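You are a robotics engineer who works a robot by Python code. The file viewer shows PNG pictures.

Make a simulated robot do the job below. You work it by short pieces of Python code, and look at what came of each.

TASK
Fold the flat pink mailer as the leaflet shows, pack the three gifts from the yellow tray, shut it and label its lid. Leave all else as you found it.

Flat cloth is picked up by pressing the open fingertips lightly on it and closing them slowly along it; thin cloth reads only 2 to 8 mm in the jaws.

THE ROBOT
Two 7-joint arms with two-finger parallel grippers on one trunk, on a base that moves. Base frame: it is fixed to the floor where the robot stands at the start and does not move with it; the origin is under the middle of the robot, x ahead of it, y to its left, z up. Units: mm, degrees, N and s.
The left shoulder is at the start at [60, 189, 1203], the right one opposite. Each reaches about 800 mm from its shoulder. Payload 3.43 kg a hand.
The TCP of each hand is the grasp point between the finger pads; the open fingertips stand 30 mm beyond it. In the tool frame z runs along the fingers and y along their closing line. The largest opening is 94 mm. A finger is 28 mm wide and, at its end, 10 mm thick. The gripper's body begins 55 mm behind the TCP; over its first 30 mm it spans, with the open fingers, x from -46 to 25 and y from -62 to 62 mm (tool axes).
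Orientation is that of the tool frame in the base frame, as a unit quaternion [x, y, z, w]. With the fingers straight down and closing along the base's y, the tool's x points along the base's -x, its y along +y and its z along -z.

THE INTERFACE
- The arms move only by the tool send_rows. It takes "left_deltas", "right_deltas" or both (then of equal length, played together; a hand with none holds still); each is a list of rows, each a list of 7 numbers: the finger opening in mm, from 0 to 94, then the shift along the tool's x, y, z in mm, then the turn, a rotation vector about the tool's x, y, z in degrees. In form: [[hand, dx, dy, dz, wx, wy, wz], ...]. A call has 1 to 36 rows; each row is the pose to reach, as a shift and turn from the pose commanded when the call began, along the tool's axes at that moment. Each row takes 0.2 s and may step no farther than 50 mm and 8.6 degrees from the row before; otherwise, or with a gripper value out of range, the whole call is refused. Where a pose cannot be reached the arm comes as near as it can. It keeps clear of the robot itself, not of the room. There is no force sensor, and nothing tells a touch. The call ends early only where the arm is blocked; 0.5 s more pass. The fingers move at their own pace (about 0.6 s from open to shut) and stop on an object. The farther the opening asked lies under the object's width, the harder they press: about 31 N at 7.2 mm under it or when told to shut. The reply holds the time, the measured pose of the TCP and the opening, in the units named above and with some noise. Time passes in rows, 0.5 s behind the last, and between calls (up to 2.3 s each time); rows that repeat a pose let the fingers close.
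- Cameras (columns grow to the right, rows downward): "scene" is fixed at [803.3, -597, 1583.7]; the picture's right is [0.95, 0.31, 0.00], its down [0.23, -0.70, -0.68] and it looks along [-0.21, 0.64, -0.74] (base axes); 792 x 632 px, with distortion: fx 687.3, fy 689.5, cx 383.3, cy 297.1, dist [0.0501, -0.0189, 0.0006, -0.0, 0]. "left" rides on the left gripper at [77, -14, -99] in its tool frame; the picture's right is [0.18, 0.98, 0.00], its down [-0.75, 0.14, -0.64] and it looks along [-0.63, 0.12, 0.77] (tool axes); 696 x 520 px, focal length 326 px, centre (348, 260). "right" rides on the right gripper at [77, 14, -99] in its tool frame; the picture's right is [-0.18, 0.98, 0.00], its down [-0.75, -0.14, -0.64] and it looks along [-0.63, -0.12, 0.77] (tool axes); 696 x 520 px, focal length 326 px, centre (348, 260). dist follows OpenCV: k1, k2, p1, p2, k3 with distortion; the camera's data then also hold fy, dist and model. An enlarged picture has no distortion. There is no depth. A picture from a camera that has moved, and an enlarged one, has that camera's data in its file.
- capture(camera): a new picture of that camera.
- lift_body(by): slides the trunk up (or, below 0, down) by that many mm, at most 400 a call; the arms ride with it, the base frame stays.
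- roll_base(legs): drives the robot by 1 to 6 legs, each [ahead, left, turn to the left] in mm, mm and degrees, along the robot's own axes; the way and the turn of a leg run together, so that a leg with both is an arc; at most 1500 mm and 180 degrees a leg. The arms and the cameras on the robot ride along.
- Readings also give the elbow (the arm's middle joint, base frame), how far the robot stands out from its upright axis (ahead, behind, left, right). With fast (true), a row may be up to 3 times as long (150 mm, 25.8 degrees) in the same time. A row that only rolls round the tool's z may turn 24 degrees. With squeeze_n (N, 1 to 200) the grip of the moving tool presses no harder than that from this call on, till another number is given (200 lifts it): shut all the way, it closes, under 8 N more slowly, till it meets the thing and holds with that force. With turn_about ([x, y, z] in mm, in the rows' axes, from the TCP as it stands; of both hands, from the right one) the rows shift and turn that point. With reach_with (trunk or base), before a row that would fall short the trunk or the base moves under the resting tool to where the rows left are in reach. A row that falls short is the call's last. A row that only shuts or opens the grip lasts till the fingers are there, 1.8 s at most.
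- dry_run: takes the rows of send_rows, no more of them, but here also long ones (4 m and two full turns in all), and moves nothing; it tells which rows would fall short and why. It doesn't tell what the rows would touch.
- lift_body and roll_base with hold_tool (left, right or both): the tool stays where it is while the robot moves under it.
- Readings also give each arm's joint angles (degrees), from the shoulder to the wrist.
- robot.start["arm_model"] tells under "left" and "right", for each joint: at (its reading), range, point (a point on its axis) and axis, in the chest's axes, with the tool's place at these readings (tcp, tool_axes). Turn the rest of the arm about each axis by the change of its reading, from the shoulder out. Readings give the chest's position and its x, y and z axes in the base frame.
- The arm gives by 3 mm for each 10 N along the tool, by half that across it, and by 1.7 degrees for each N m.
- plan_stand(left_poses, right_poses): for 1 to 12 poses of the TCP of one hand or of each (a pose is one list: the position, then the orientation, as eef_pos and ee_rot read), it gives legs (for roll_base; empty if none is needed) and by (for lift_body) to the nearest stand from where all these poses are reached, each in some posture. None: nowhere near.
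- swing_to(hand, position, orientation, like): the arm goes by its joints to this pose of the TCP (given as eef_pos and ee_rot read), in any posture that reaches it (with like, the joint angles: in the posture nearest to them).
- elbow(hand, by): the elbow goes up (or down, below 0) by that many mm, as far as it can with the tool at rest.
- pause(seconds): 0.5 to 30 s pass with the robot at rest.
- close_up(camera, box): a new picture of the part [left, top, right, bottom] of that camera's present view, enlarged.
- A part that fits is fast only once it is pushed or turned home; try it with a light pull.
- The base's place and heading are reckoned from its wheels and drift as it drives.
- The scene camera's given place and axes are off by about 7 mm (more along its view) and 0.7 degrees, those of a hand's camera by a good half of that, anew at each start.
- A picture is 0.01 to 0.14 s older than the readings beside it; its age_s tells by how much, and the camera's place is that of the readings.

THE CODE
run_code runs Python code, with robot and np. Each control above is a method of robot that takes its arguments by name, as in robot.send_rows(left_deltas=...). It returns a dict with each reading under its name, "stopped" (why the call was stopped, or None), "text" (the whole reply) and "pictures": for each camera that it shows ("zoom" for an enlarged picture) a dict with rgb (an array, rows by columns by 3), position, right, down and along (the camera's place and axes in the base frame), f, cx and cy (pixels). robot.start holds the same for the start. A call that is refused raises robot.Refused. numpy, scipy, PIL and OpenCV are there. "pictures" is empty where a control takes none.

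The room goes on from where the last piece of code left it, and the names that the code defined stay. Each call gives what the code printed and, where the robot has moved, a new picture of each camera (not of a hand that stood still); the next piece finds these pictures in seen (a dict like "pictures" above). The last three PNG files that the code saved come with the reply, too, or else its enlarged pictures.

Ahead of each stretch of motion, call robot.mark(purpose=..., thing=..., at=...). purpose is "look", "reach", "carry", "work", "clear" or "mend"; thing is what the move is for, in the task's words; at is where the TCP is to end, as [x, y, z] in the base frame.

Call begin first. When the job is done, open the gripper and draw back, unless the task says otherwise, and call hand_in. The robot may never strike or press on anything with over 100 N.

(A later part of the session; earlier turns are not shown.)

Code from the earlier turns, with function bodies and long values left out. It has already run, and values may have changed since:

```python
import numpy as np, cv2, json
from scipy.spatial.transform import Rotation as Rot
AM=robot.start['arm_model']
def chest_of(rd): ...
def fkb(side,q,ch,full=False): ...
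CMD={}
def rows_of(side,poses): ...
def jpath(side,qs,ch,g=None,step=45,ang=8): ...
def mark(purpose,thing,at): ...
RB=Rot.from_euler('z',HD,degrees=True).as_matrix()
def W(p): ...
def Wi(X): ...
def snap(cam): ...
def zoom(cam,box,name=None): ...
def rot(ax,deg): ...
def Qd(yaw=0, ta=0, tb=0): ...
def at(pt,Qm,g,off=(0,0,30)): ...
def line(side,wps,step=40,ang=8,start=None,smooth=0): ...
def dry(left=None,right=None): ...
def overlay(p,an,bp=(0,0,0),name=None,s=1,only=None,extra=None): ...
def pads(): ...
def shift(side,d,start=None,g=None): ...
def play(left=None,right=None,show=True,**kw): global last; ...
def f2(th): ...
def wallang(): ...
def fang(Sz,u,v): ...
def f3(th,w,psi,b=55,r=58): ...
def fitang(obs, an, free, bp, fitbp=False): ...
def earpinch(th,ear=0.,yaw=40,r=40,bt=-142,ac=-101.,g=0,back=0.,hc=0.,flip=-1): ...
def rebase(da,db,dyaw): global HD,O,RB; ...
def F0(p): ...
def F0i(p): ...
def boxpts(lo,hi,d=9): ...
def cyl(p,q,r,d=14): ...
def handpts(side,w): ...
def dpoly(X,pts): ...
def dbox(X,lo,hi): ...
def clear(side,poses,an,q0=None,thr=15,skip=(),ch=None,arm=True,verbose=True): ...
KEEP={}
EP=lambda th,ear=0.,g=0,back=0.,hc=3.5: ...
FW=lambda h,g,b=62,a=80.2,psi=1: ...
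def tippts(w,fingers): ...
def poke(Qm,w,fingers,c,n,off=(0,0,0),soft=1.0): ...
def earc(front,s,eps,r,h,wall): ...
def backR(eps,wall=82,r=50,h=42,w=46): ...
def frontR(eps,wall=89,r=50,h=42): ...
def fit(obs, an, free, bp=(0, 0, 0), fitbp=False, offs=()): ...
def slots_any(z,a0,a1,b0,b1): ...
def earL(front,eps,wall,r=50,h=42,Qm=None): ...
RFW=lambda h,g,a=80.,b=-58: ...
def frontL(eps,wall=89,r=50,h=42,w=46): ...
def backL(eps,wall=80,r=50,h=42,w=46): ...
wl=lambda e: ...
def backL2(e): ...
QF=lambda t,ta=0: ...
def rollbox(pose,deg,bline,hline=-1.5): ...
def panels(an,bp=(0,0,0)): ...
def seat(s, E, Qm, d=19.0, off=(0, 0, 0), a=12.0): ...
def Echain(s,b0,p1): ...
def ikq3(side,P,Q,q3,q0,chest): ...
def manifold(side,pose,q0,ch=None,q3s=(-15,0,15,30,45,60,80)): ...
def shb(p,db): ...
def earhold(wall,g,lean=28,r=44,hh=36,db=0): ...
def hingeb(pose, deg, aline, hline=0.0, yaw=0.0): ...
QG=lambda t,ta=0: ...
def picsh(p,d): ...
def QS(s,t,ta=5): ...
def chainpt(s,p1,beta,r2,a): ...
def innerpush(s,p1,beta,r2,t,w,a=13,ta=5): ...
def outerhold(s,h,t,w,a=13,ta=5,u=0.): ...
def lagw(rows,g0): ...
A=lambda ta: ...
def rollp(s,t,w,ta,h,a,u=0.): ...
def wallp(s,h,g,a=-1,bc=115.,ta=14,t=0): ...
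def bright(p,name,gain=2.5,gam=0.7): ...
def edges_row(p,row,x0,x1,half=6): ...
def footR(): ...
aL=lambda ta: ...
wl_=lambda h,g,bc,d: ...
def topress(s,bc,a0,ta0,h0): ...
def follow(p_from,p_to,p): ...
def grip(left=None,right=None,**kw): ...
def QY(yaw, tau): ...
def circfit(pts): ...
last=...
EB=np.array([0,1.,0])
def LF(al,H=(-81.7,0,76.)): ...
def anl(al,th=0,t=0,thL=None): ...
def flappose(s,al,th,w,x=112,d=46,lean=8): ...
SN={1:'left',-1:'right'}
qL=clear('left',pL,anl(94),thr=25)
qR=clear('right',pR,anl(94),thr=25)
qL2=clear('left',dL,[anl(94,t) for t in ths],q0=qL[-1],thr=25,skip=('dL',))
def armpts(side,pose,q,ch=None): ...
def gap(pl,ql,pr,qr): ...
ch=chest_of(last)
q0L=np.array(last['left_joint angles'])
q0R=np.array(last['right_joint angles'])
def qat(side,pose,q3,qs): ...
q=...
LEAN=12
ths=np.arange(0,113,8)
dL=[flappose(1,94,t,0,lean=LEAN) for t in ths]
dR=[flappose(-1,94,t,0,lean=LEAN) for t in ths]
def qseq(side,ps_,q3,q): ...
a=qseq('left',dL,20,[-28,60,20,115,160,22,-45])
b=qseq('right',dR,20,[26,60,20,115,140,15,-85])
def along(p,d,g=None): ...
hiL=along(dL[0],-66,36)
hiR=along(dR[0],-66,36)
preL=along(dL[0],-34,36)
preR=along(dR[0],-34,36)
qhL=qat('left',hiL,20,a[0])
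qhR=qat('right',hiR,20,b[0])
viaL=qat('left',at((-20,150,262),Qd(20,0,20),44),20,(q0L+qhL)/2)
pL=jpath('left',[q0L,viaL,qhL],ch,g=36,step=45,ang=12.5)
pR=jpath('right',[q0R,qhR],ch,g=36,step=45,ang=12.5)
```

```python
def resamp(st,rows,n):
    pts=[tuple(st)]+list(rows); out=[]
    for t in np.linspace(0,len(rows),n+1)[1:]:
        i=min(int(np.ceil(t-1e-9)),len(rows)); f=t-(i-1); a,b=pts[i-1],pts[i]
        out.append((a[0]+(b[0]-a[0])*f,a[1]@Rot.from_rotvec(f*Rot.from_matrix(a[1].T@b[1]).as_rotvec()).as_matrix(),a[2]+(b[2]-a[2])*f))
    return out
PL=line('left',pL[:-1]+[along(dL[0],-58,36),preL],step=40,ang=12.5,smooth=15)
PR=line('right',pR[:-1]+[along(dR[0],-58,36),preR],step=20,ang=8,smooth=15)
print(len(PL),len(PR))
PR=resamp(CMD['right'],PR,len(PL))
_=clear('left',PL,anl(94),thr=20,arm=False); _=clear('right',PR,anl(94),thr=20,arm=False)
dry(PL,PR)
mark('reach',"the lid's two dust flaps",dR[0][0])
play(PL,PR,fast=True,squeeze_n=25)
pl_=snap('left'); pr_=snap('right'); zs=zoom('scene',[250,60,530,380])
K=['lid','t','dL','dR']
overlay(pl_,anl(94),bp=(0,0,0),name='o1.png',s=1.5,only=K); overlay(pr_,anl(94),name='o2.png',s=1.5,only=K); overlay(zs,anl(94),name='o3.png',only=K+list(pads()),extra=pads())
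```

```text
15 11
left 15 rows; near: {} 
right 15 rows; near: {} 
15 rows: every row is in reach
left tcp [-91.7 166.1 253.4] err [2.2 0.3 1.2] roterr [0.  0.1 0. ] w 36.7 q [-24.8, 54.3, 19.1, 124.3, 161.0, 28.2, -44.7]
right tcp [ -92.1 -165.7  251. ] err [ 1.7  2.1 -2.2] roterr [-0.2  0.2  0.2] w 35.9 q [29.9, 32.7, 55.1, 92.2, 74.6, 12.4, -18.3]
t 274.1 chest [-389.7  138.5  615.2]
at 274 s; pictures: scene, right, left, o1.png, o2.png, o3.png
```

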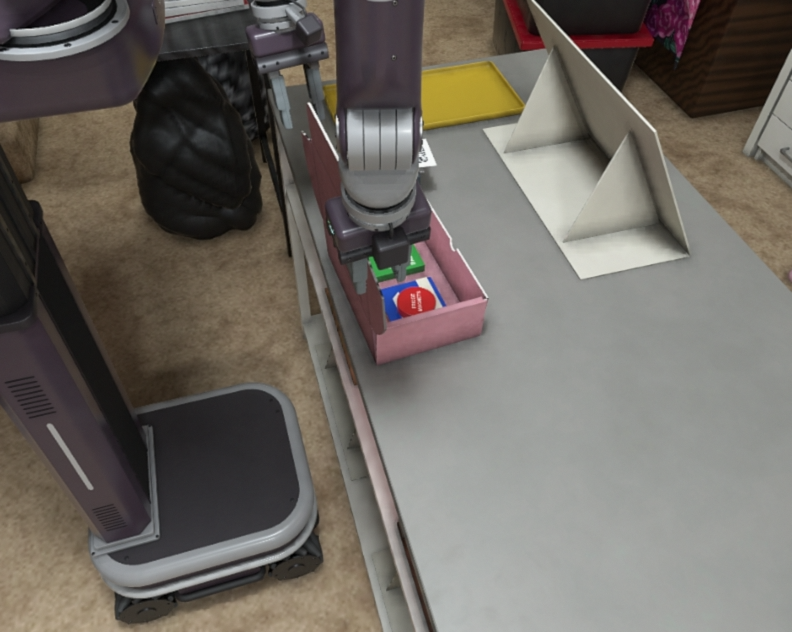

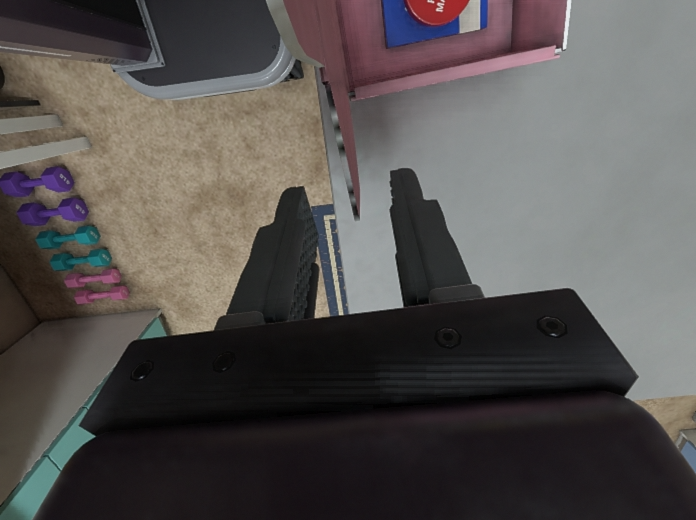

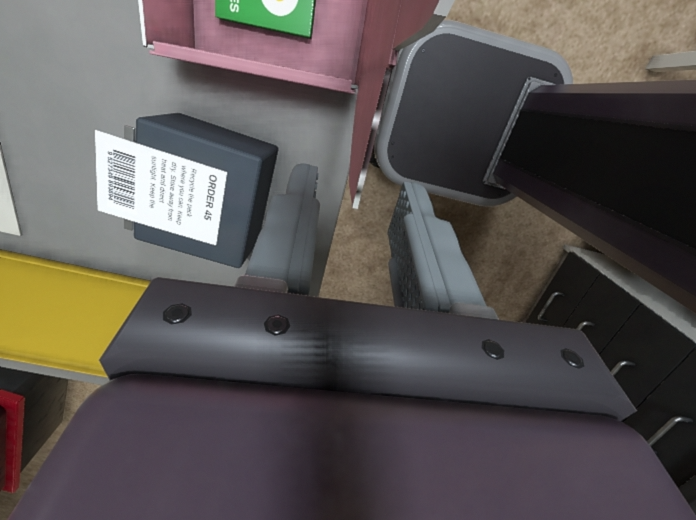

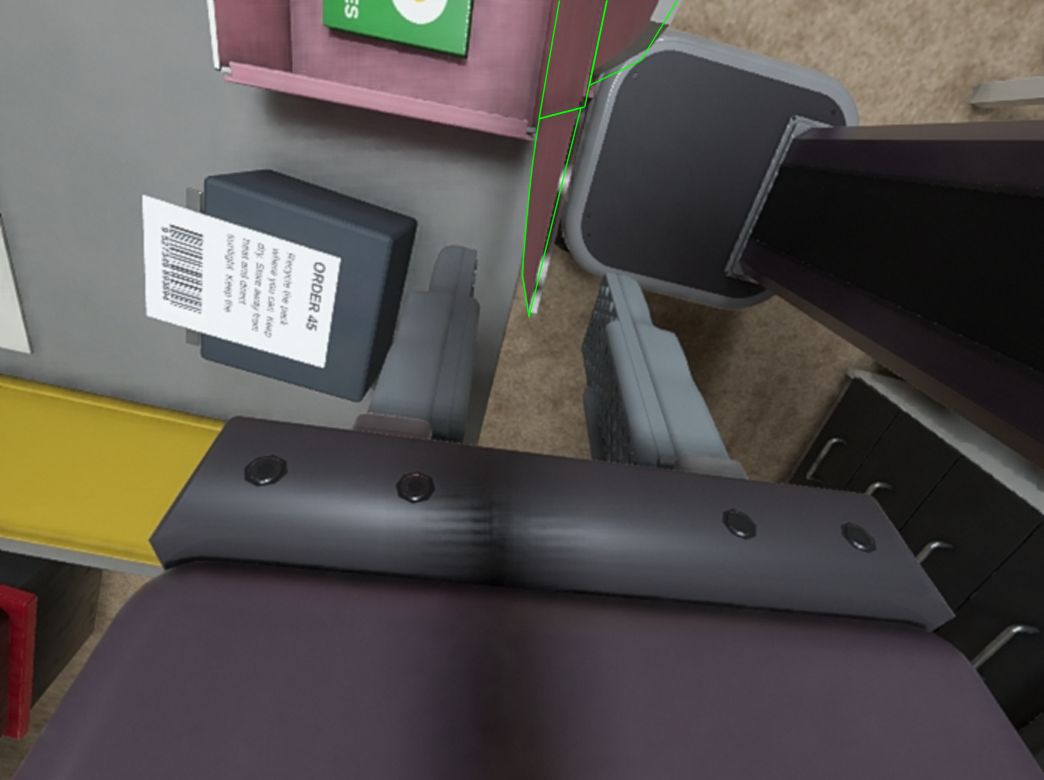

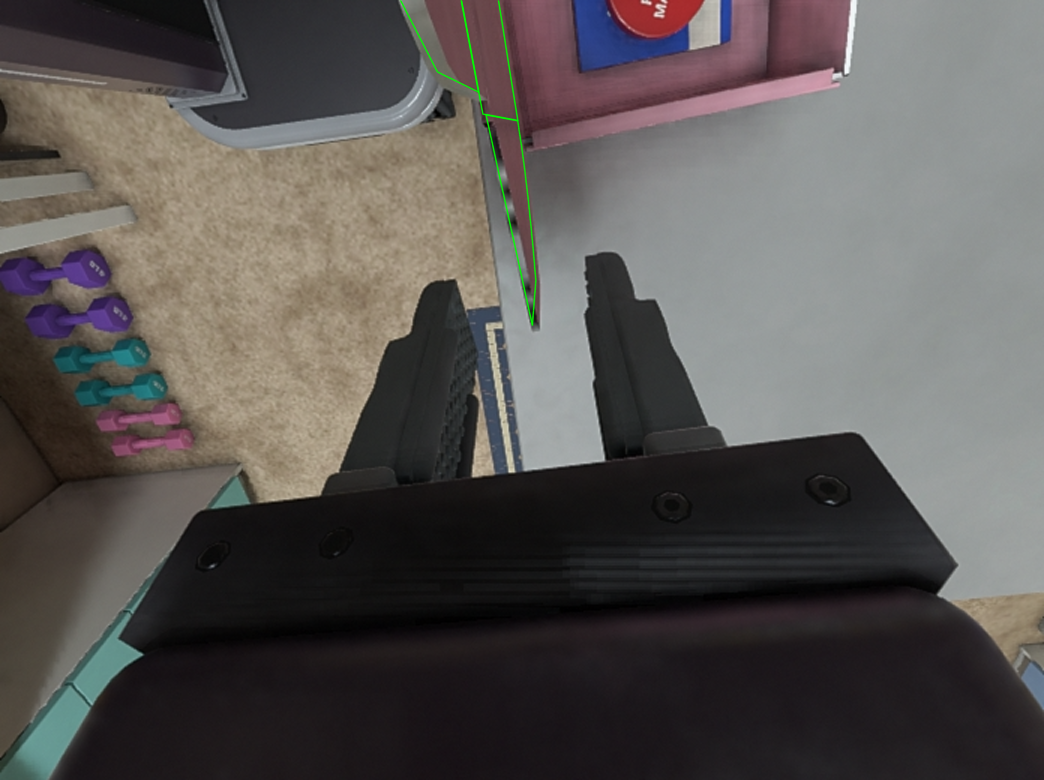

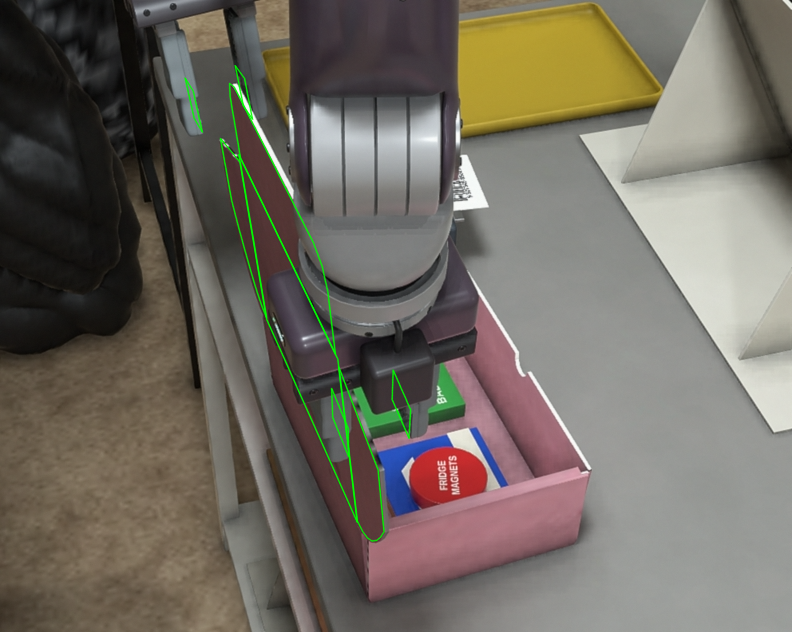

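```python
KEEP['labL2']=pl_
def dn(p,dh): return (p[0]+np.array([0,0,dh]),p[1],p[2])
dL=[dn(flappose(1,94,t,0,lean=LEAN),-2.5) for t in ths]; dR=[dn(flappose(-1,94,t,0,lean=LEAN),-0.5) for t in ths]
dL=[shift('left',(-1.5,0,0),start=p) for p in dL]; dR=[shift('right',(-1.5,-0.5,0),start=p) for p in dR]
mark('reach',"the lid's two dust flaps",dR[0][0])
ok=play([along(dL[0],-17,36),along(dL[0],-4,30),along(dL[0],0,24)],[along(dR[0],-17,36),along(dR[0],-4,30),along(dR[0],0,24)],show=False)
if ok: ok=grip(left=0,right=0,squeeze_n=25)
print(last['left_width'],last['right_width'])
if ok and 0.8<last['left_width']<9 and 0.8<last['right_width']<9:
    print(robot.dry_run(left_deltas=rows_of('left',dL[1:]),right_deltas=rows_of('right',dR[1:]))['text'])
    mark('work',"fold the lid's two dust flaps",dR[-1][0])
    ok=play(dL[1:],dR[1:])
pl_=snap('left'); pr_=snap('right'); zs=zoom('scene',[250,60,530,380])
overlay(pl_,anl(94,112),name='o1.png',s=1.5,only=K); overlay(pr_,anl(94,112),name='o2.png',s=1.5,only=K); overlay(zs,anl(94,112),name='o3.png',only=K+['b','f','sR'])
```

```text
left tcp [-91.  159.8 217.8] err [2.1 1.1 1.3] roterr [-0.3  0.1 -0.1] w 1.7 q [-25.8, 60.7, 20.2, 117.9, 161.5, 29.6, -44.5]
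right tcp [ -93.2 -158.9  218.4] err [-0.1  2.3 -1.1] roterr [-0.   0.1  0.1] w 2.2 q [28.9, 36.0, 61.7, 82.9, 78.4, 12.4, -21.0]
t 276.0 chest [-389.7  138.2  616.3]
1.7 2.2
every row is in reach
left tcp [-43.5  87.8 221.9] err [1.3 0.9 2. ] roterr [-0.3 -0.2  0.2] w 1.7 q [-36.5, 77.5, -12.4, 105.6, 4.3, 17.4, 13.9]
right tcp [-45.9 -88.8 222.9] err [-1.2  0.6  0.1] roterr [ 0.1 -0.3 -0.4] w 2.2 q [0.0, 53.1, 30.3, 96.9, -37.4, 8.0, 12.8]
t 279.3 chest [-389.1  136.6  616.4]
at 279 s; pictures: scene, right, left, o1.png, o2.png, o3.png
```

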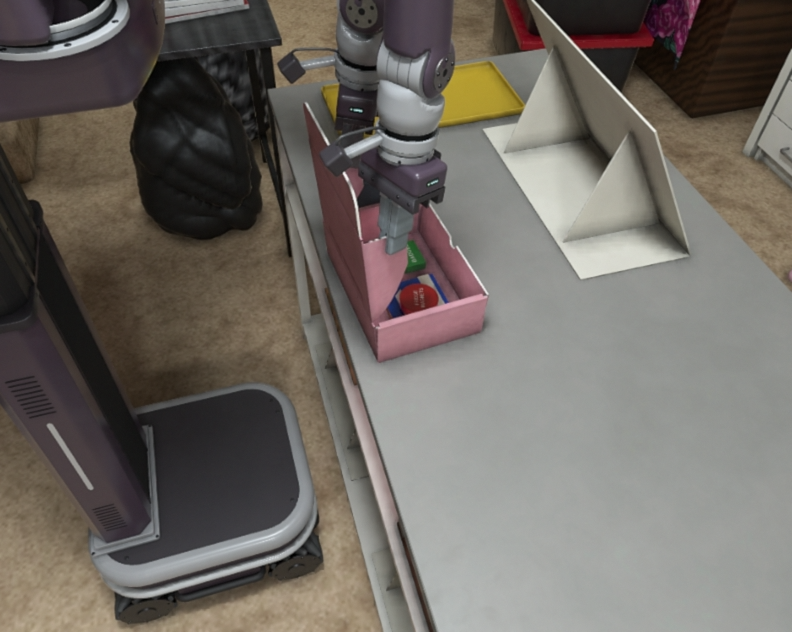

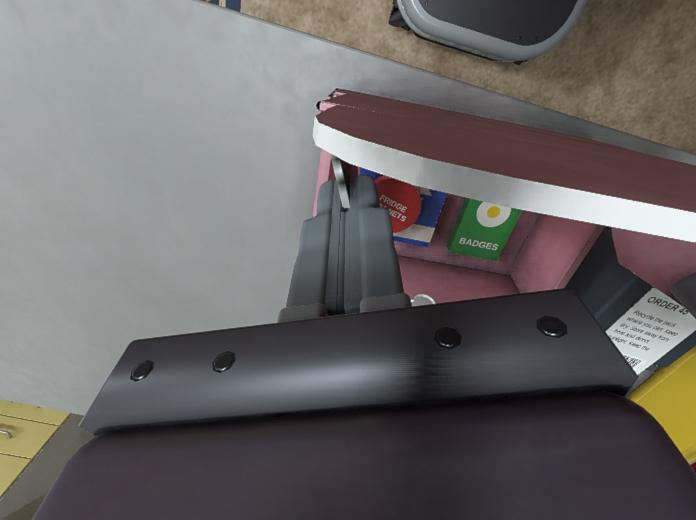

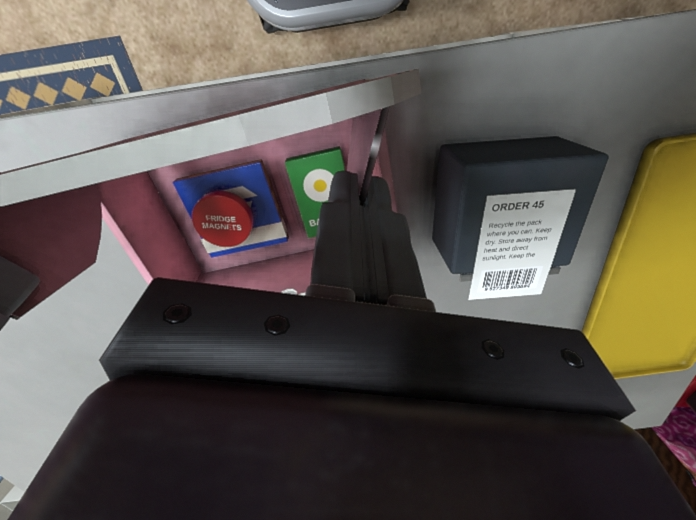

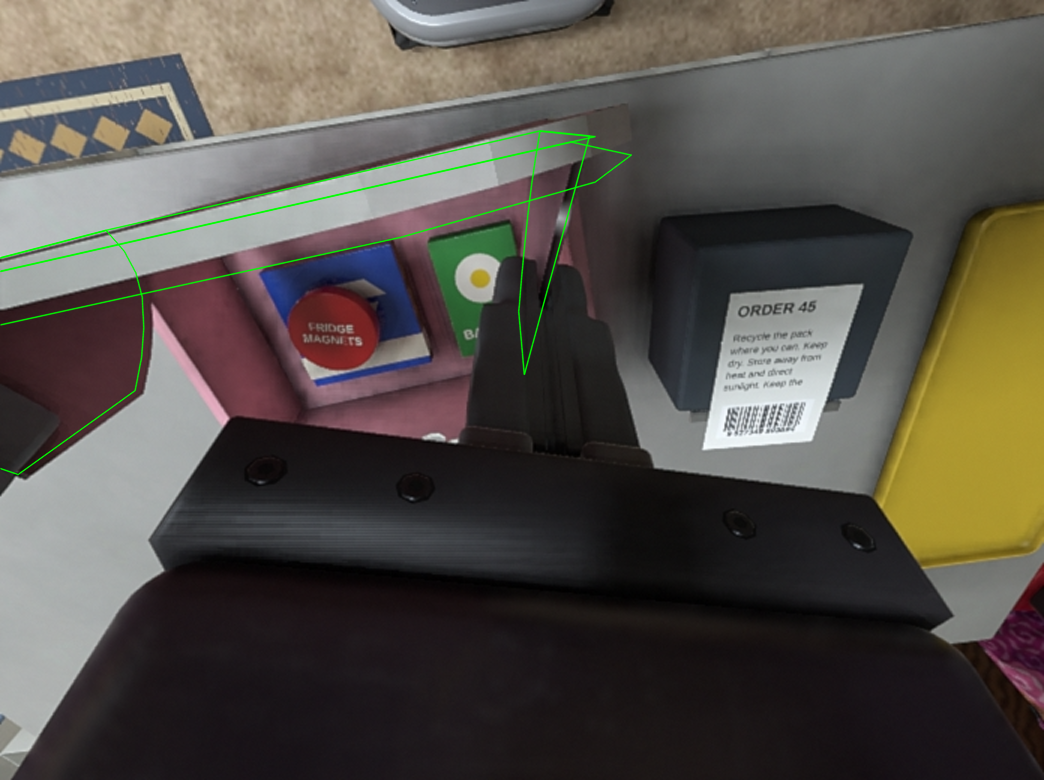

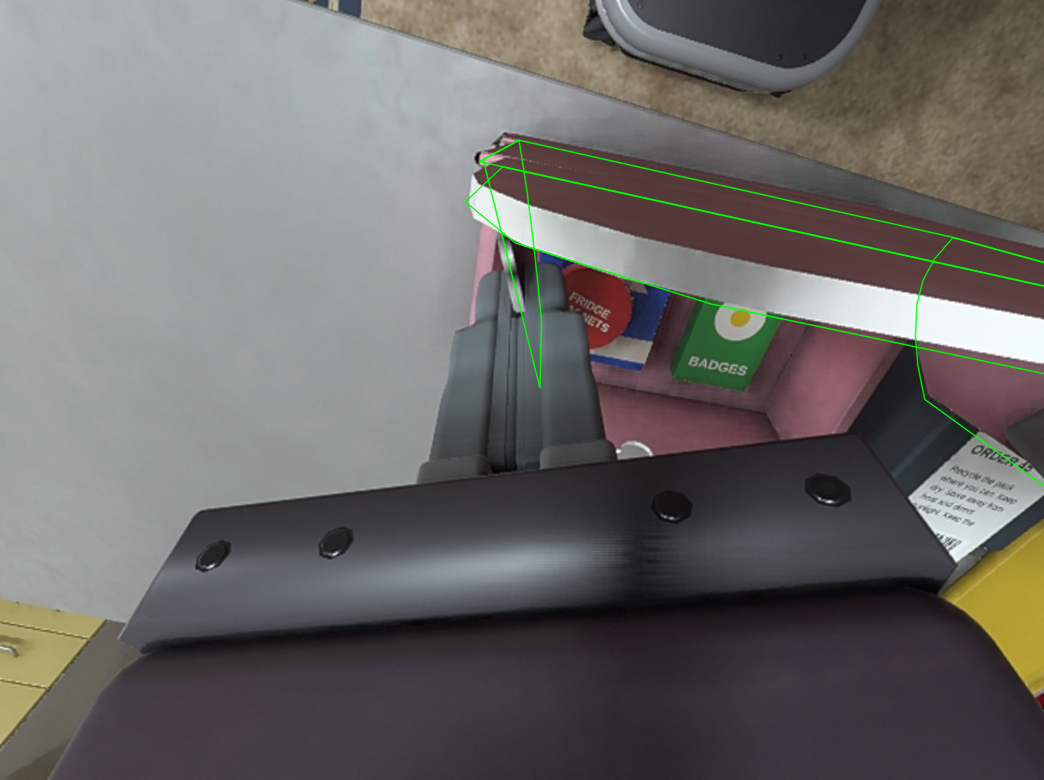

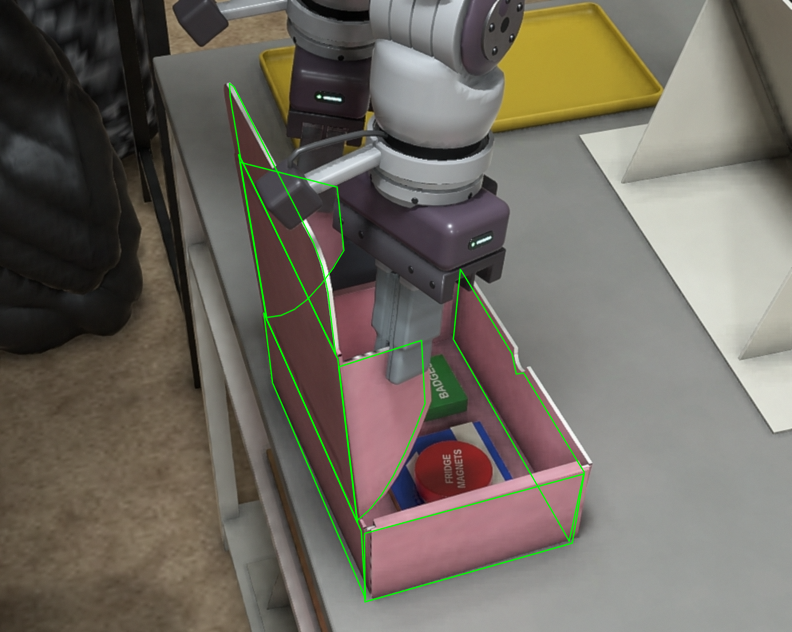

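```python
KEEP['labL3']=pl_
z1=zoom('scene',[350,240,510,370],'z1.png')
overlay(z1,anl(94,112),name='o1.png',only=['b','f','sR','sL','base'])
z2=zoom('right',[290,70,450,190],'z2.png'); overlay(z2,anl(94,112),name='o2.png',only=['b','sR','lid','base'])
```

```text
at 279 s; pictures: o1.png, z2.png, o2.png
```

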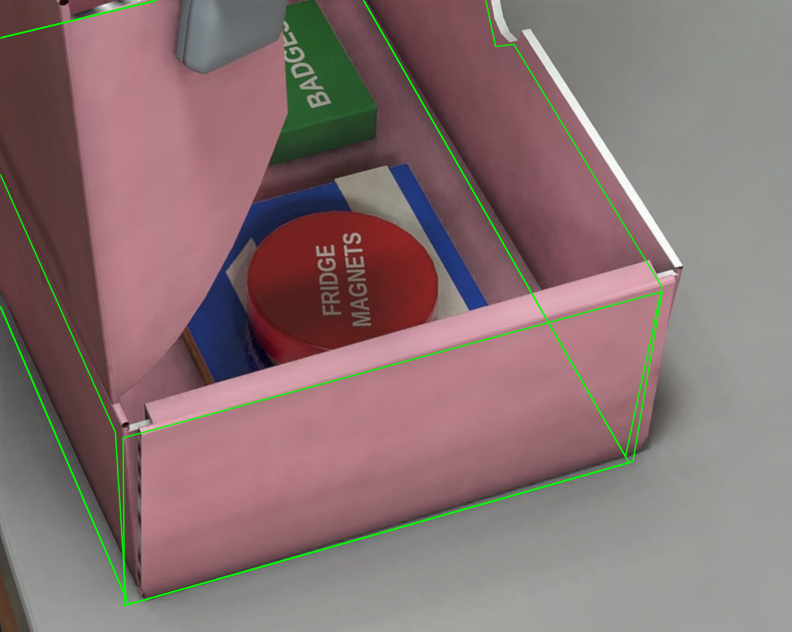

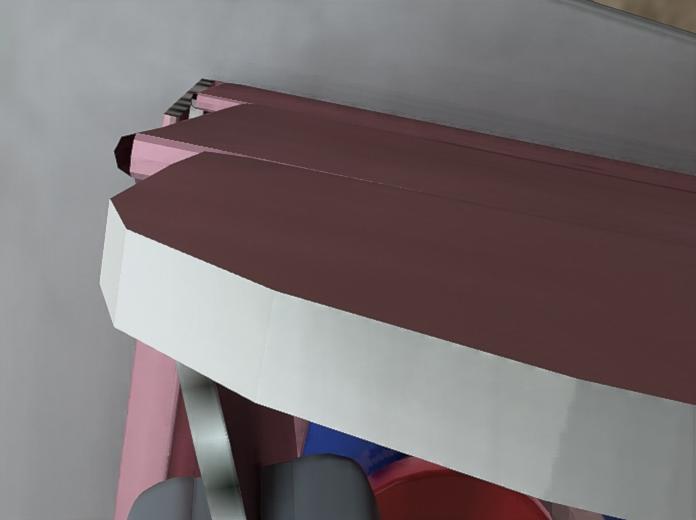

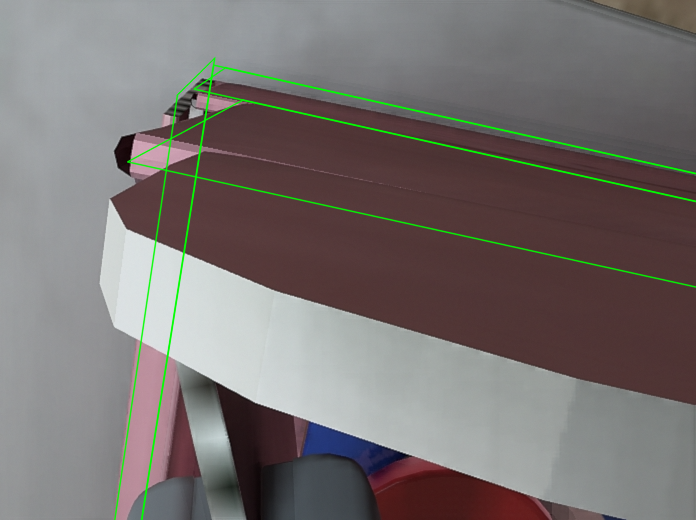

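```python
BP=np.array([1.5,0.,0.8])
def bxf(pose,bp=None):
    bp=BP if bp is None else bp; Z=rot('z',bp[2]); P,Q,g=pose
    return (W(Z@Wi(P)+[bp[0],bp[1],0]),RB@Z@RB.T@Q,g)
def straddle(s,al,th=98,xf=108,w=46,gp=0,kap=37,yaw=54,fol=0.5,db=0,info=False):
    H,ex,ed=LF(al); t=np.radians(th); Qm=rot('b',(94-al)*fol)@QY(-s*yaw,kap)
    n=-s*EB*np.sin(t)+ed*np.cos(t); er=s*EB*np.cos(t)+ed*np.sin(t); Hs=H+s*107.5*EB
    Tr=tippts(w,[-s])@Qm.T; Tf=tippts(w,[s])@Qm.T
    pr=Tr[np.argmax(Tr@ed)]; pf=Tf[np.argmax(Tf@n)]
    P=np.linalg.solve(np.array([ed,n,ex]),[-1.5-gp+(H-pr)@ed,-1.5+(Hs-pf)@n,xf+(H-pf)@ex])
    if info: print('al',al,'rear x,in',round((P+pr-H)@ex,1),round(107.5-s*(P+pr)[1],1),'front d',round((P+pf-Hs)@er,1),'low h',round((P+Tf)[:,2].min(),1),'tcp',P)
    return (W(P+s*db*EB+np.array([0,0,1.5 if s<0 else 0])),RB@Qm,float(w))
for al in (94,75,60,45,28): straddle(-1,al,info=True)
straddle(-1,94,58,gp=3,info=True)
als=[94,86,78,70,62,54,46,40,34,28]
for s in (-1,1):
    rows=[straddle(s,94,58,gp=3),straddle(s,94,80,gp=2)]+[straddle(s,a) for a in als]
    ans=[anl(94,58),anl(94,80)]+[anl(a,98) for a in als]
    clear(SN[s],rows,ans,thr=20,arm=False)
    q=qseq(SN[s],rows,20,last[SN[s]+'_joint angles'] if s>0 else [20,60,20,110,120,40,-70]); print(np.round(q))
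```

```text
al 94 rear x,in 110.6 30.5 front d 35.8 low h 169.7 tcp [ -89.3 -113.9  201.9]
al 75 rear x,in 104.4 30.5 front d 35.7 low h 156.2 tcp [ -52.  -114.   192.5]
al 60 rear x,in 99.6 30.4 front d 34.9 low h 138.7 tcp [ -27.1 -114.1  177.6]
al 45 rear x,in 95.0 30.2 front d 33.5 low h 117.1 tcp [  -7.7 -114.3  157.9]
al 28 rear x,in 90.0 29.9 front d 31.1 low h 89.8 tcp [   6.9 -114.6  131.9]
al 94 rear x,in 110.6 4.9 front d 39.4 low h 169.5 tcp [ -92.3 -139.6  201.7]
right 12 rows; near: {('fing', 'lid'): (-0.2, 2), ('fing', 'dR'): (-0.4, 9), ('fing', 't'): (13.1, 2), ('body', 't'): (2.0, 2), ('fing', 'sR'): (14.9, 11), ('fing', 'iR'): (17.1, 11)} 
[[  42.   69.   20.  109.  104.   38.  150.]
 [  40.   70.   20.  110.  109.   39.  147.]
 [  38.   70.   20.  111.  112.   40.  146.]
 [  34.   69.   20.  108.  108.   36.  157.]
 [  30.   68.   20.  104.  101.   33.  170.]
 [  28.   69.   20.   98.   91.   31. -175.]
 [  25.   70.   20.   93.   80.   29. -159.]
 [  23.   72.   20.   86.   67.   30. -143.]
 [  22.   75.   20.   79.   56.   32. -127.]
 [  21.   77.   20.   74.   48.   35. -117.]
 [  20.   80.   20.   68.   42.   38. -109.]
 [  19.   83.   20.   61.   36.   42. -101.]]
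left 12 rows; near: {('fing', 'lid'): (-0.1, 2), ('fing', 'dL'): (-0.2, 1), ('fing', 't'): (13.7, 2), ('body', 't'): (2.1, 2), ('fing', 'sL'): (13.5, 11), ('fing', 'iL'): (15.8, 11)} 
[[ -25.   75.   20.  121.  -16.  -71.  -16.]
 [ -28.   74.   20.  120.  -14.  -70.  -13.]
 [ -31.   74.   20.  119.  -13.  -69.  -11.]
 [ -27.   72.   20.  116.  -18.  -60.   -9.]
 [ -23.   70.   20.  112.  -25.  -52.   -4.]
 [ -21.   70.   20.  107.  -32.  -45.    2.]
 [ -19.   71.   20.  101.  -41.  -38.   11.]
 [ -17.   72.   20.   95.  -53.  -33.   23.]
 [ -16.   74.   20.   89.  -66.  -30.   37.]
 [ -15.   76.   20.   84.  -78.  -29.   49.]
 [ -14.   78.   20.   78.  -89.  -30.   62.]
 [ -13.   81.   20.   73. -100.  -31.   73.]]
at 279 s; pictures: none, as the robot has not moved
```

```python
KAP=42
ch=chest_of(last); qN={s:np.array(last[SN[s]+'_joint angles']) for s in (1,-1)}
seed={1:[-25,75,20,121,-16,-71,-16],-1:[42,69,20,109,-76,-38,-30]}
TR={}; QQ={}; SS={}
for s in (1,-1):
    sd=SN[s]; c=tuple(CMD[sd]); H,ex,ed=LF(94)
    up=(c[0]+RB@(ex*34+s*EB*12),c[1],30.)
    q1=qat(sd,up,qN[s][2],qN[s])
    s0=bxf(straddle(s,94,58,gp=5,kap=KAP)); pre=along(s0,-28); pre=shift(sd,(-6,s*4,0),start=pre)
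    qp=qat(sd,pre,20,seed[s])
    # via: mid orientation in joint space, position out and high
    qm=q1*0.55+qp*0.45; Pm,Qm_=fkb(sd,qm,ch); print(sd,'q1',q1,'qp',qp,'mid',Wi(Pm))
    via=(W((-82,s*170,262)),Qm_,42.); qv=qat(sd,via,qm[2],qm); print('  qv',qv)
    old=CMD[sd]; CMD[sd]=list(up); jp=jpath(sd,[q1,qv,qp],ch,g=46,step=12,ang=3); CMD[sd]=old
    rows=line(sd,[(c[0]+RB@(ex*12),c[1],22.),up]+jp[:-1]+[pre],step=26,ang=8,smooth=18)
    TR[s]=rows; SS[s]=[s0]+[bxf(straddle(s,94,80,gp=2,kap=KAP))]+[bxf(straddle(s,a,kap=KAP)) for a in als]
    print(np.round([np.r_[Wi(p[0]),p[2]] for p in rows]))
    clear(sd,rows[2:],anl(94,58),thr=20,arm=False); clear(sd,SS[s],ans,thr=20,arm=False)
    print(np.round(qseq(sd,SS[s],20,qp)[[0,2,5,8,-1]]))
n=max(len(TR[1]),len(TR[-1]))
for s in (1,-1): TR[s]=resamp(CMD[SN[s]],TR[s],n)
dry(TR[1]+SS[1],TR[-1]+SS[-1])
```

```text
left q1 [-35.1  71.7 -12.4 111.7   3.4  17.4  13.5] qp [-20.   79.7  20.  126.4 -19.4 -84.5 -20.9] mid [-53.8 142.6 188.6]
  qv [-26.3  62.5   2.2 135.7  -6.8 -32.8  -4.3]
[[ -47.   95.  243.   27.]
 [ -50.  117.  249.   46.]
 [ -57.  138.  247.   46.]
 [ -68.  156.  252.   46.]
 [ -78.  165.  252.   46.]
 [ -84.  165.  243.   46.]
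 [ -90.  162.  230.   46.]
 [-100.  159.  222.   46.]
 [-113.  157.  220.   46.]]
left 7 rows; near: {('fing', 'lid'): (8.1, 0), ('fing', 't'): (8.3, 0), ('fing', 'dL'): (-1.0, 0), ('body', 't'): (5.5, 0)} 
left 12 rows; near: {('fing', 'lid'): (-0.5, 3), ('fing', 'dL'): (-1.0, 1), ('fing', 't'): (16.3, 2), ('body', 't'): (8.8, 2), ('fing', 'feL'): (19.4, 11), ('fing', 'sL'): (11.9, 11), ('fing', 'iL'): (14.7, 11)} 
[[-24.  80.  20. 120. -17. -79. -16.]
 [-30.  79.  20. 117. -13. -77. -12.]
 [-20.  74.  20. 107. -30. -53.  -1.]
 [-14.  77.  20.  90. -57. -36.  27.]
 [-12.  82.  20.  75. -85. -33.  58.]]
right q1 [  1.7  46.6  30.3 100.9 -30.   10.3   2.8] qp [ 50.8  68.8  20.  107.2 -90.6 -39.1 -24.2] mid [ -57.5 -163.   217.3]
  qv [ 27.3  47.7  25.7 113.3 -57.4 -11.9 -12.8]
[[ -46.  -96.  245.   26.]
 [ -50. -117.  256.   46.]
 [ -58. -139.  256.   46.]
 [ -68. -156.  258.   46.]
 [ -77. -167.  256.   46.]
 [ -84. -172.  249.   46.]
 [ -88. -173.  238.   46.]
 [ -93. -171.  230.   46.]
 [-100. -166.  224.   46.]
 [-108. -160.  221.   46.]]
right 8 rows; near: {('fing', 'lid'): (9.6, 0), ('fing', 't'): (8.8, 0), ('fing', 'dR'): (6.3, 0), ('body', 't'): (15.5, 0)} 
right 12 rows; near: {('fing', 'lid'): (-1.4, 6), ('fing', 'dR'): (-1.3, 0), ('fing', 't'): (13.1, 2), ('body', 't'): (9.1, 2), ('fing', 'feR'): (19.9, 11), ('fing', 'sR'): (13.1, 11), ('fing', 'iR'): (15.8, 11)} 
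[[  45.   73.   20.  104.  -84.  -41.  -26.]
 [  41.   73.   20.  107.  -76.  -43.  -30.]
 [  30.   72.   20.   95.  -91.  -35.    4.]
 [  24.   77.   20.   77. -120.  -35.   46.]
 [  21.   85.   20.   60. -138.  -43.   72.]]
22 rows: every row is in reach
at 279 s; pictures: scene
```

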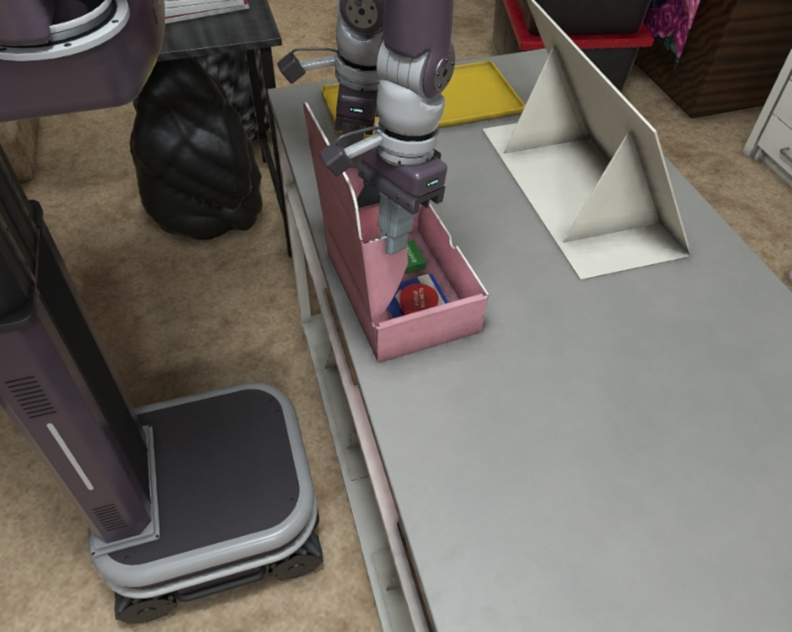

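```python
for s in (1,-1):
    sd=SN[s]; c=tuple(CMD[sd]); H,ex,ed=LF(94)
    up=(c[0]+RB@(ex*48+s*EB*16+ed*4),c[1],18.)
    q1=qat(sd,up,qN[s][2],qN[s])
    s0=bxf(straddle(s,94,58,gp=5,kap=KAP)); pre=along(s0,-28); pre=shift(sd,(-6,s*4,0),start=pre)
    qp=qat(sd,pre,20,seed[s])
    qm=q1*0.55+qp*0.45; Pm,Qm_=fkb(sd,qm,ch)
    via=(W((-80,s*174,268 if s>0 else 262)),Qm_,42.); qv=qat(sd,via,qm[2],qm)
    old=CMD[sd]; CMD[sd]=list(up); jp=jpath(sd,[q1,qv,qp],ch,g=46,step=8,ang=2); CMD[sd]=old
    m=len(jp); jp=[(p[0],p[1],float(np.interp(i/m,[0,0.25,0.6,1],[18,18,46,46]))) for i,p in enumerate(jp)]
    rows=line(sd,[(c[0]+RB@(ex*14+s*EB*1),c[1],18.),up]+jp[:-1]+[pre],step=24,ang=8,smooth=15)
    TR[s]=rows
n=max(len(TR[1]),len(TR[-1]))
for s in (1,-1):
    sd=SN[s]; TR[s]=resamp(CMD[sd],TR[s],n)
    print(np.round([np.r_[Wi(p[0]),p[2]] for p in TR[s]]))
    dense=resamp(TR[s][1],TR[s][2:],30)
    for th in (50,65): clear(sd,dense,anl(94,th),thr=20,arm=False)
dry(TR[1]+SS[1],TR[-1]+SS[-1])
```

```text
[[ -45.   91.  240.   16.]
 [ -45.  102.  258.   18.]
 [ -47.  119.  260.   18.]
 [ -52.  138.  257.   18.]
 [ -62.  155.  258.   22.]
 [ -72.  167.  260.   29.]
 [ -80.  170.  255.   38.]
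 [ -84.  166.  242.   45.]
 [ -91.  162.  230.   46.]
 [-100.  159.  222.   46.]
 [-113.  157.  220.   46.]]
left 30 rows; near: {('fing', 'dL'): (11.1, 5), ('body', 't'): (15.0, 5), ('fing', 'lid'): (13.2, 22)} 
left 30 rows; near: {('fing', 'dL'): (11.4, 4), ('body', 't'): (15.0, 5), ('fing', 'lid'): (13.2, 22)} 
[[ -45.  -94.  244.   18.]
 [ -45. -104.  263.   18.]
 [ -48. -125.  267.   18.]
 [ -56. -145.  264.   18.]
 [ -67. -163.  262.   19.]
 [ -78. -173.  259.   28.]
 [ -81. -178.  248.   38.]
 [ -85. -178.  236.   46.]
 [ -91. -174.  228.   46.]
 [ -99. -168.  223.   46.]
 [-108. -160.  221.   46.]]
right 30 rows; near: {('fing', 'dR'): (16.9, 29)} 
right 30 rows; near: {('fing', 'dR'): (19.4, 4)} 
23 rows: every row is in reach
at 279 s; pictures: scene
```

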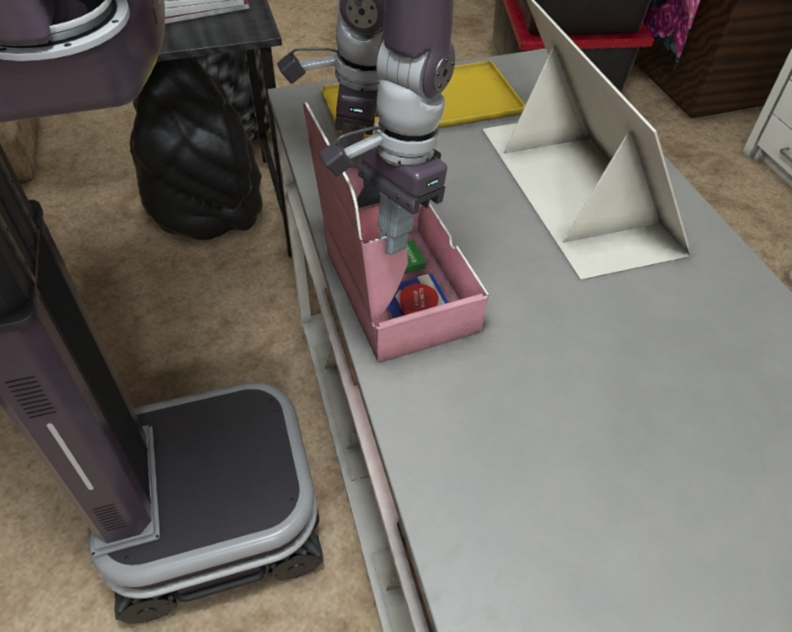

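```python
def easepose(s,th,lift=0):
    H,ex,ed=LF(94); thh=112-0.5*(112-th); w=6+28*np.tan(np.radians(thh-th))*1.35
    f=lambda t:(s*EB*np.cos(np.radians(t))+ed*np.sin(np.radians(t)),-s*EB*np.sin(np.radians(t))+ed*np.cos(np.radians(t)))
    er,n=f(th); erh,nh=f(thh); p=flappose(s,94,thh,w,lean=LEAN)
    dl=(60*er-1.5*n-14*erh+w/2*nh)-46*erh
    p0=flappose(s,94,112,0,lean=LEAN)
    return (p[0]+RB@(dl+ex*lift)+(CMD[SN[s]][0]-p0[0]),p[1],float(w))
for s in (1,-1):
    sd=SN[s]; H,ex,ed=LF(94)
    ez=[easepose(s,th,l) for th,l in ((100,0),(86,0),(72,0),(60,3),(54,18))]
    e=ez[-1]; up=(e[0]+RB@(ex*30+s*EB*8-ed*2),RB@rot('z',-s*8)@RB.T@e[1],26.)
    q1=qN[s]
    for p in ez+[up]: q1=qat(sd,p,qN[s][2],q1)
    s0=bxf(straddle(s,94,58,gp=5,kap=KAP)); pre=along(s0,-28); pre=shift(sd,(-6,s*4,0),start=pre)
    qp=qat(sd,pre,20,seed[s])
    qm=q1*0.5+qp*0.5; Pm,Qm_=fkb(sd,qm,ch)
    via=(W((-80,s*176,268 if s>0 else 262)),Qm_,42.); qv=qat(sd,via,qm[2],qm); print(q1,qv,qp)
    old=CMD[sd]; CMD[sd]=list(up); jp=jpath(sd,[q1,qv,qp],ch,g=46,step=8,ang=2); CMD[sd]=old
    m=len(jp); jp=[(p[0],p[1],float(np.interp(i/m,[0,0.3,0.65,1],[26,26,46,46]))) for i,p in enumerate(jp)]
    TR[s]=(ez,line(sd,[up]+jp[:-1]+[pre],step=24,ang=8,smooth=15,start=e))
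n=max(len(TR[1][1]),len(TR[-1][1]))
for s in (1,-1):
    sd=SN[s]; ez,r=TR[s]; r=resamp(ez[-1],r,n); TR[s]=ez+r
    print(np.round([np.r_[Wi(p[0]),p[2]] for p in TR[s]]))
    clear(sd,ez,[anl(94,t) for t in (100,86,72,60,57)],thr=15,arm=False)
    dense=resamp(r[0],r[1:],30)
    for th in (50,65): clear(sd,dense,anl(94,th),thr=20,arm=False)
dry(TR[1]+SS[1],TR[-1]+SS[-1])
```

```text
[-28.6  67.9 -12.4 122.   26.7  10.3   4.5] [-30.5  61.3   3.8 137.3   6.2 -37.4  -4.3] [-20.   79.7  20.  126.4 -19.4 -84.5 -20.9]
[ 11.5  44.1  30.3 101.6  -8.6  12.   -7.5] [ 28.2  48.1  25.2 115.2 -41.1 -15.5 -21.7] [ 50.8  68.8  20.  107.2 -90.6 -39.1 -24.2]
[[ -43.   95.  220.   10.]
 [ -42.  106.  220.   15.]
 [ -45.  117.  220.   20.]
 [ -49.  125.  223.   24.]
 [ -53.  129.  237.   27.]
 [ -56.  136.  259.   26.]
 [ -58.  149.  262.   26.]
 [ -60.  162.  259.   26.]
 [ -64.  171.  258.   26.]
 [ -69.  176.  260.   29.]
 [ -76.  177.  264.   35.]
 [ -79.  175.  257.   41.]
 [ -80.  172.  242.   46.]
 [ -87.  167.  229.   46.]
 [ -98.  162.  222.   46.]
 [-113.  157.  220.   46.]]
left 5 rows; near: {('fing', 'dL'): (-1.5, 0)} 
left 30 rows; near: {('fing', 'lid'): (15.6, 24), ('fing', 'dL'): (12.0, 20), ('body', 't'): (19.7, 5)} 
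left 30 rows; near: {('fing', 'lid'): (15.6, 24), ('fing', 'dL'): (13.1, 0), ('body', 't'): (19.7, 5)} 
[[ -43.  -97.  223.   10.]
 [ -42. -109.  223.   15.]
 [ -45. -119.  223.   20.]
 [ -49. -128.  226.   24.]
 [ -53. -131.  240.   27.]
 [ -56. -138.  262.   26.]
 [ -61. -153.  267.   26.]
 [ -66. -167.  263.   26.]
 [ -71. -175.  261.   26.]
 [ -76. -177.  261.   29.]
 [ -79. -178.  258.   35.]
 [ -80. -181.  246.   41.]
 [ -83. -180.  236.   46.]
 [ -89. -176.  228.   46.]
 [ -98. -169.  224.   46.]
 [-108. -160.  221.   46.]]
right 5 rows; near: {('fing', 'dR'): (1.0, 0)} 
right 30 rows; near: {('fing', 'dR'): (16.7, 0)} 
right 30 rows; near: {('fing', 'dR'): (17.1, 0)} 
28 rows: every row is in reach
at 279 s; pictures: scene
```

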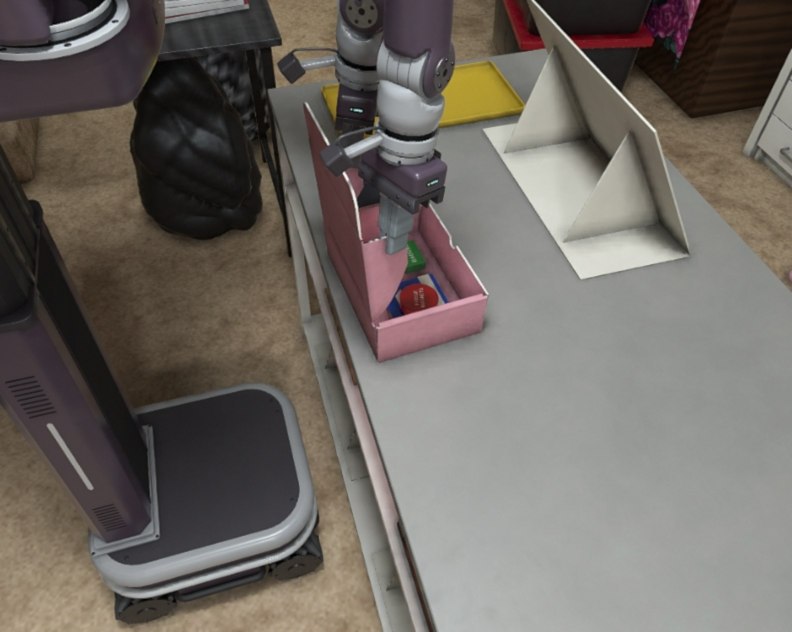

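```python
mark('reach',"the lid's rear corners, to shut it with the dust flaps held in",SS[-1][0][0])
ok=play(TR[1],TR[-1])
pl_=snap('left'); pr_=snap('right'); zs=zoom('scene',[250,60,530,380])
K2=K+['b','f','sR','sL']
overlay(pl_,anl(94,58),BP,name='o1.png',s=1.5,only=K2); overlay(pr_,anl(94,58),BP,name='o2.png',s=1.5,only=K2); overlay(zs,anl(94,58),BP,name='o3.png',only=K2)
```

```text
left tcp [-112.6  158.5  221.4] err [0.1 1.5 1.6] roterr [-0.3  0.1 -0.2] w 46.2 q [-19.8, 77.7, 21.9, 125.9, -20.0, -83.9, -21.0]
right tcp [-109.8 -158.2  221.1] err [-1.4  1.8 -0.3] roterr [ 0. -0. -0.] w 45.4 q [51.5, 61.5, 32.7, 99.4, -93.8, -39.2, -20.6]
t 283.1 chest [-390.   137.6  614.3]
at 283 s; pictures: scene, right, left, o1.png, o2.png, o3.png
```

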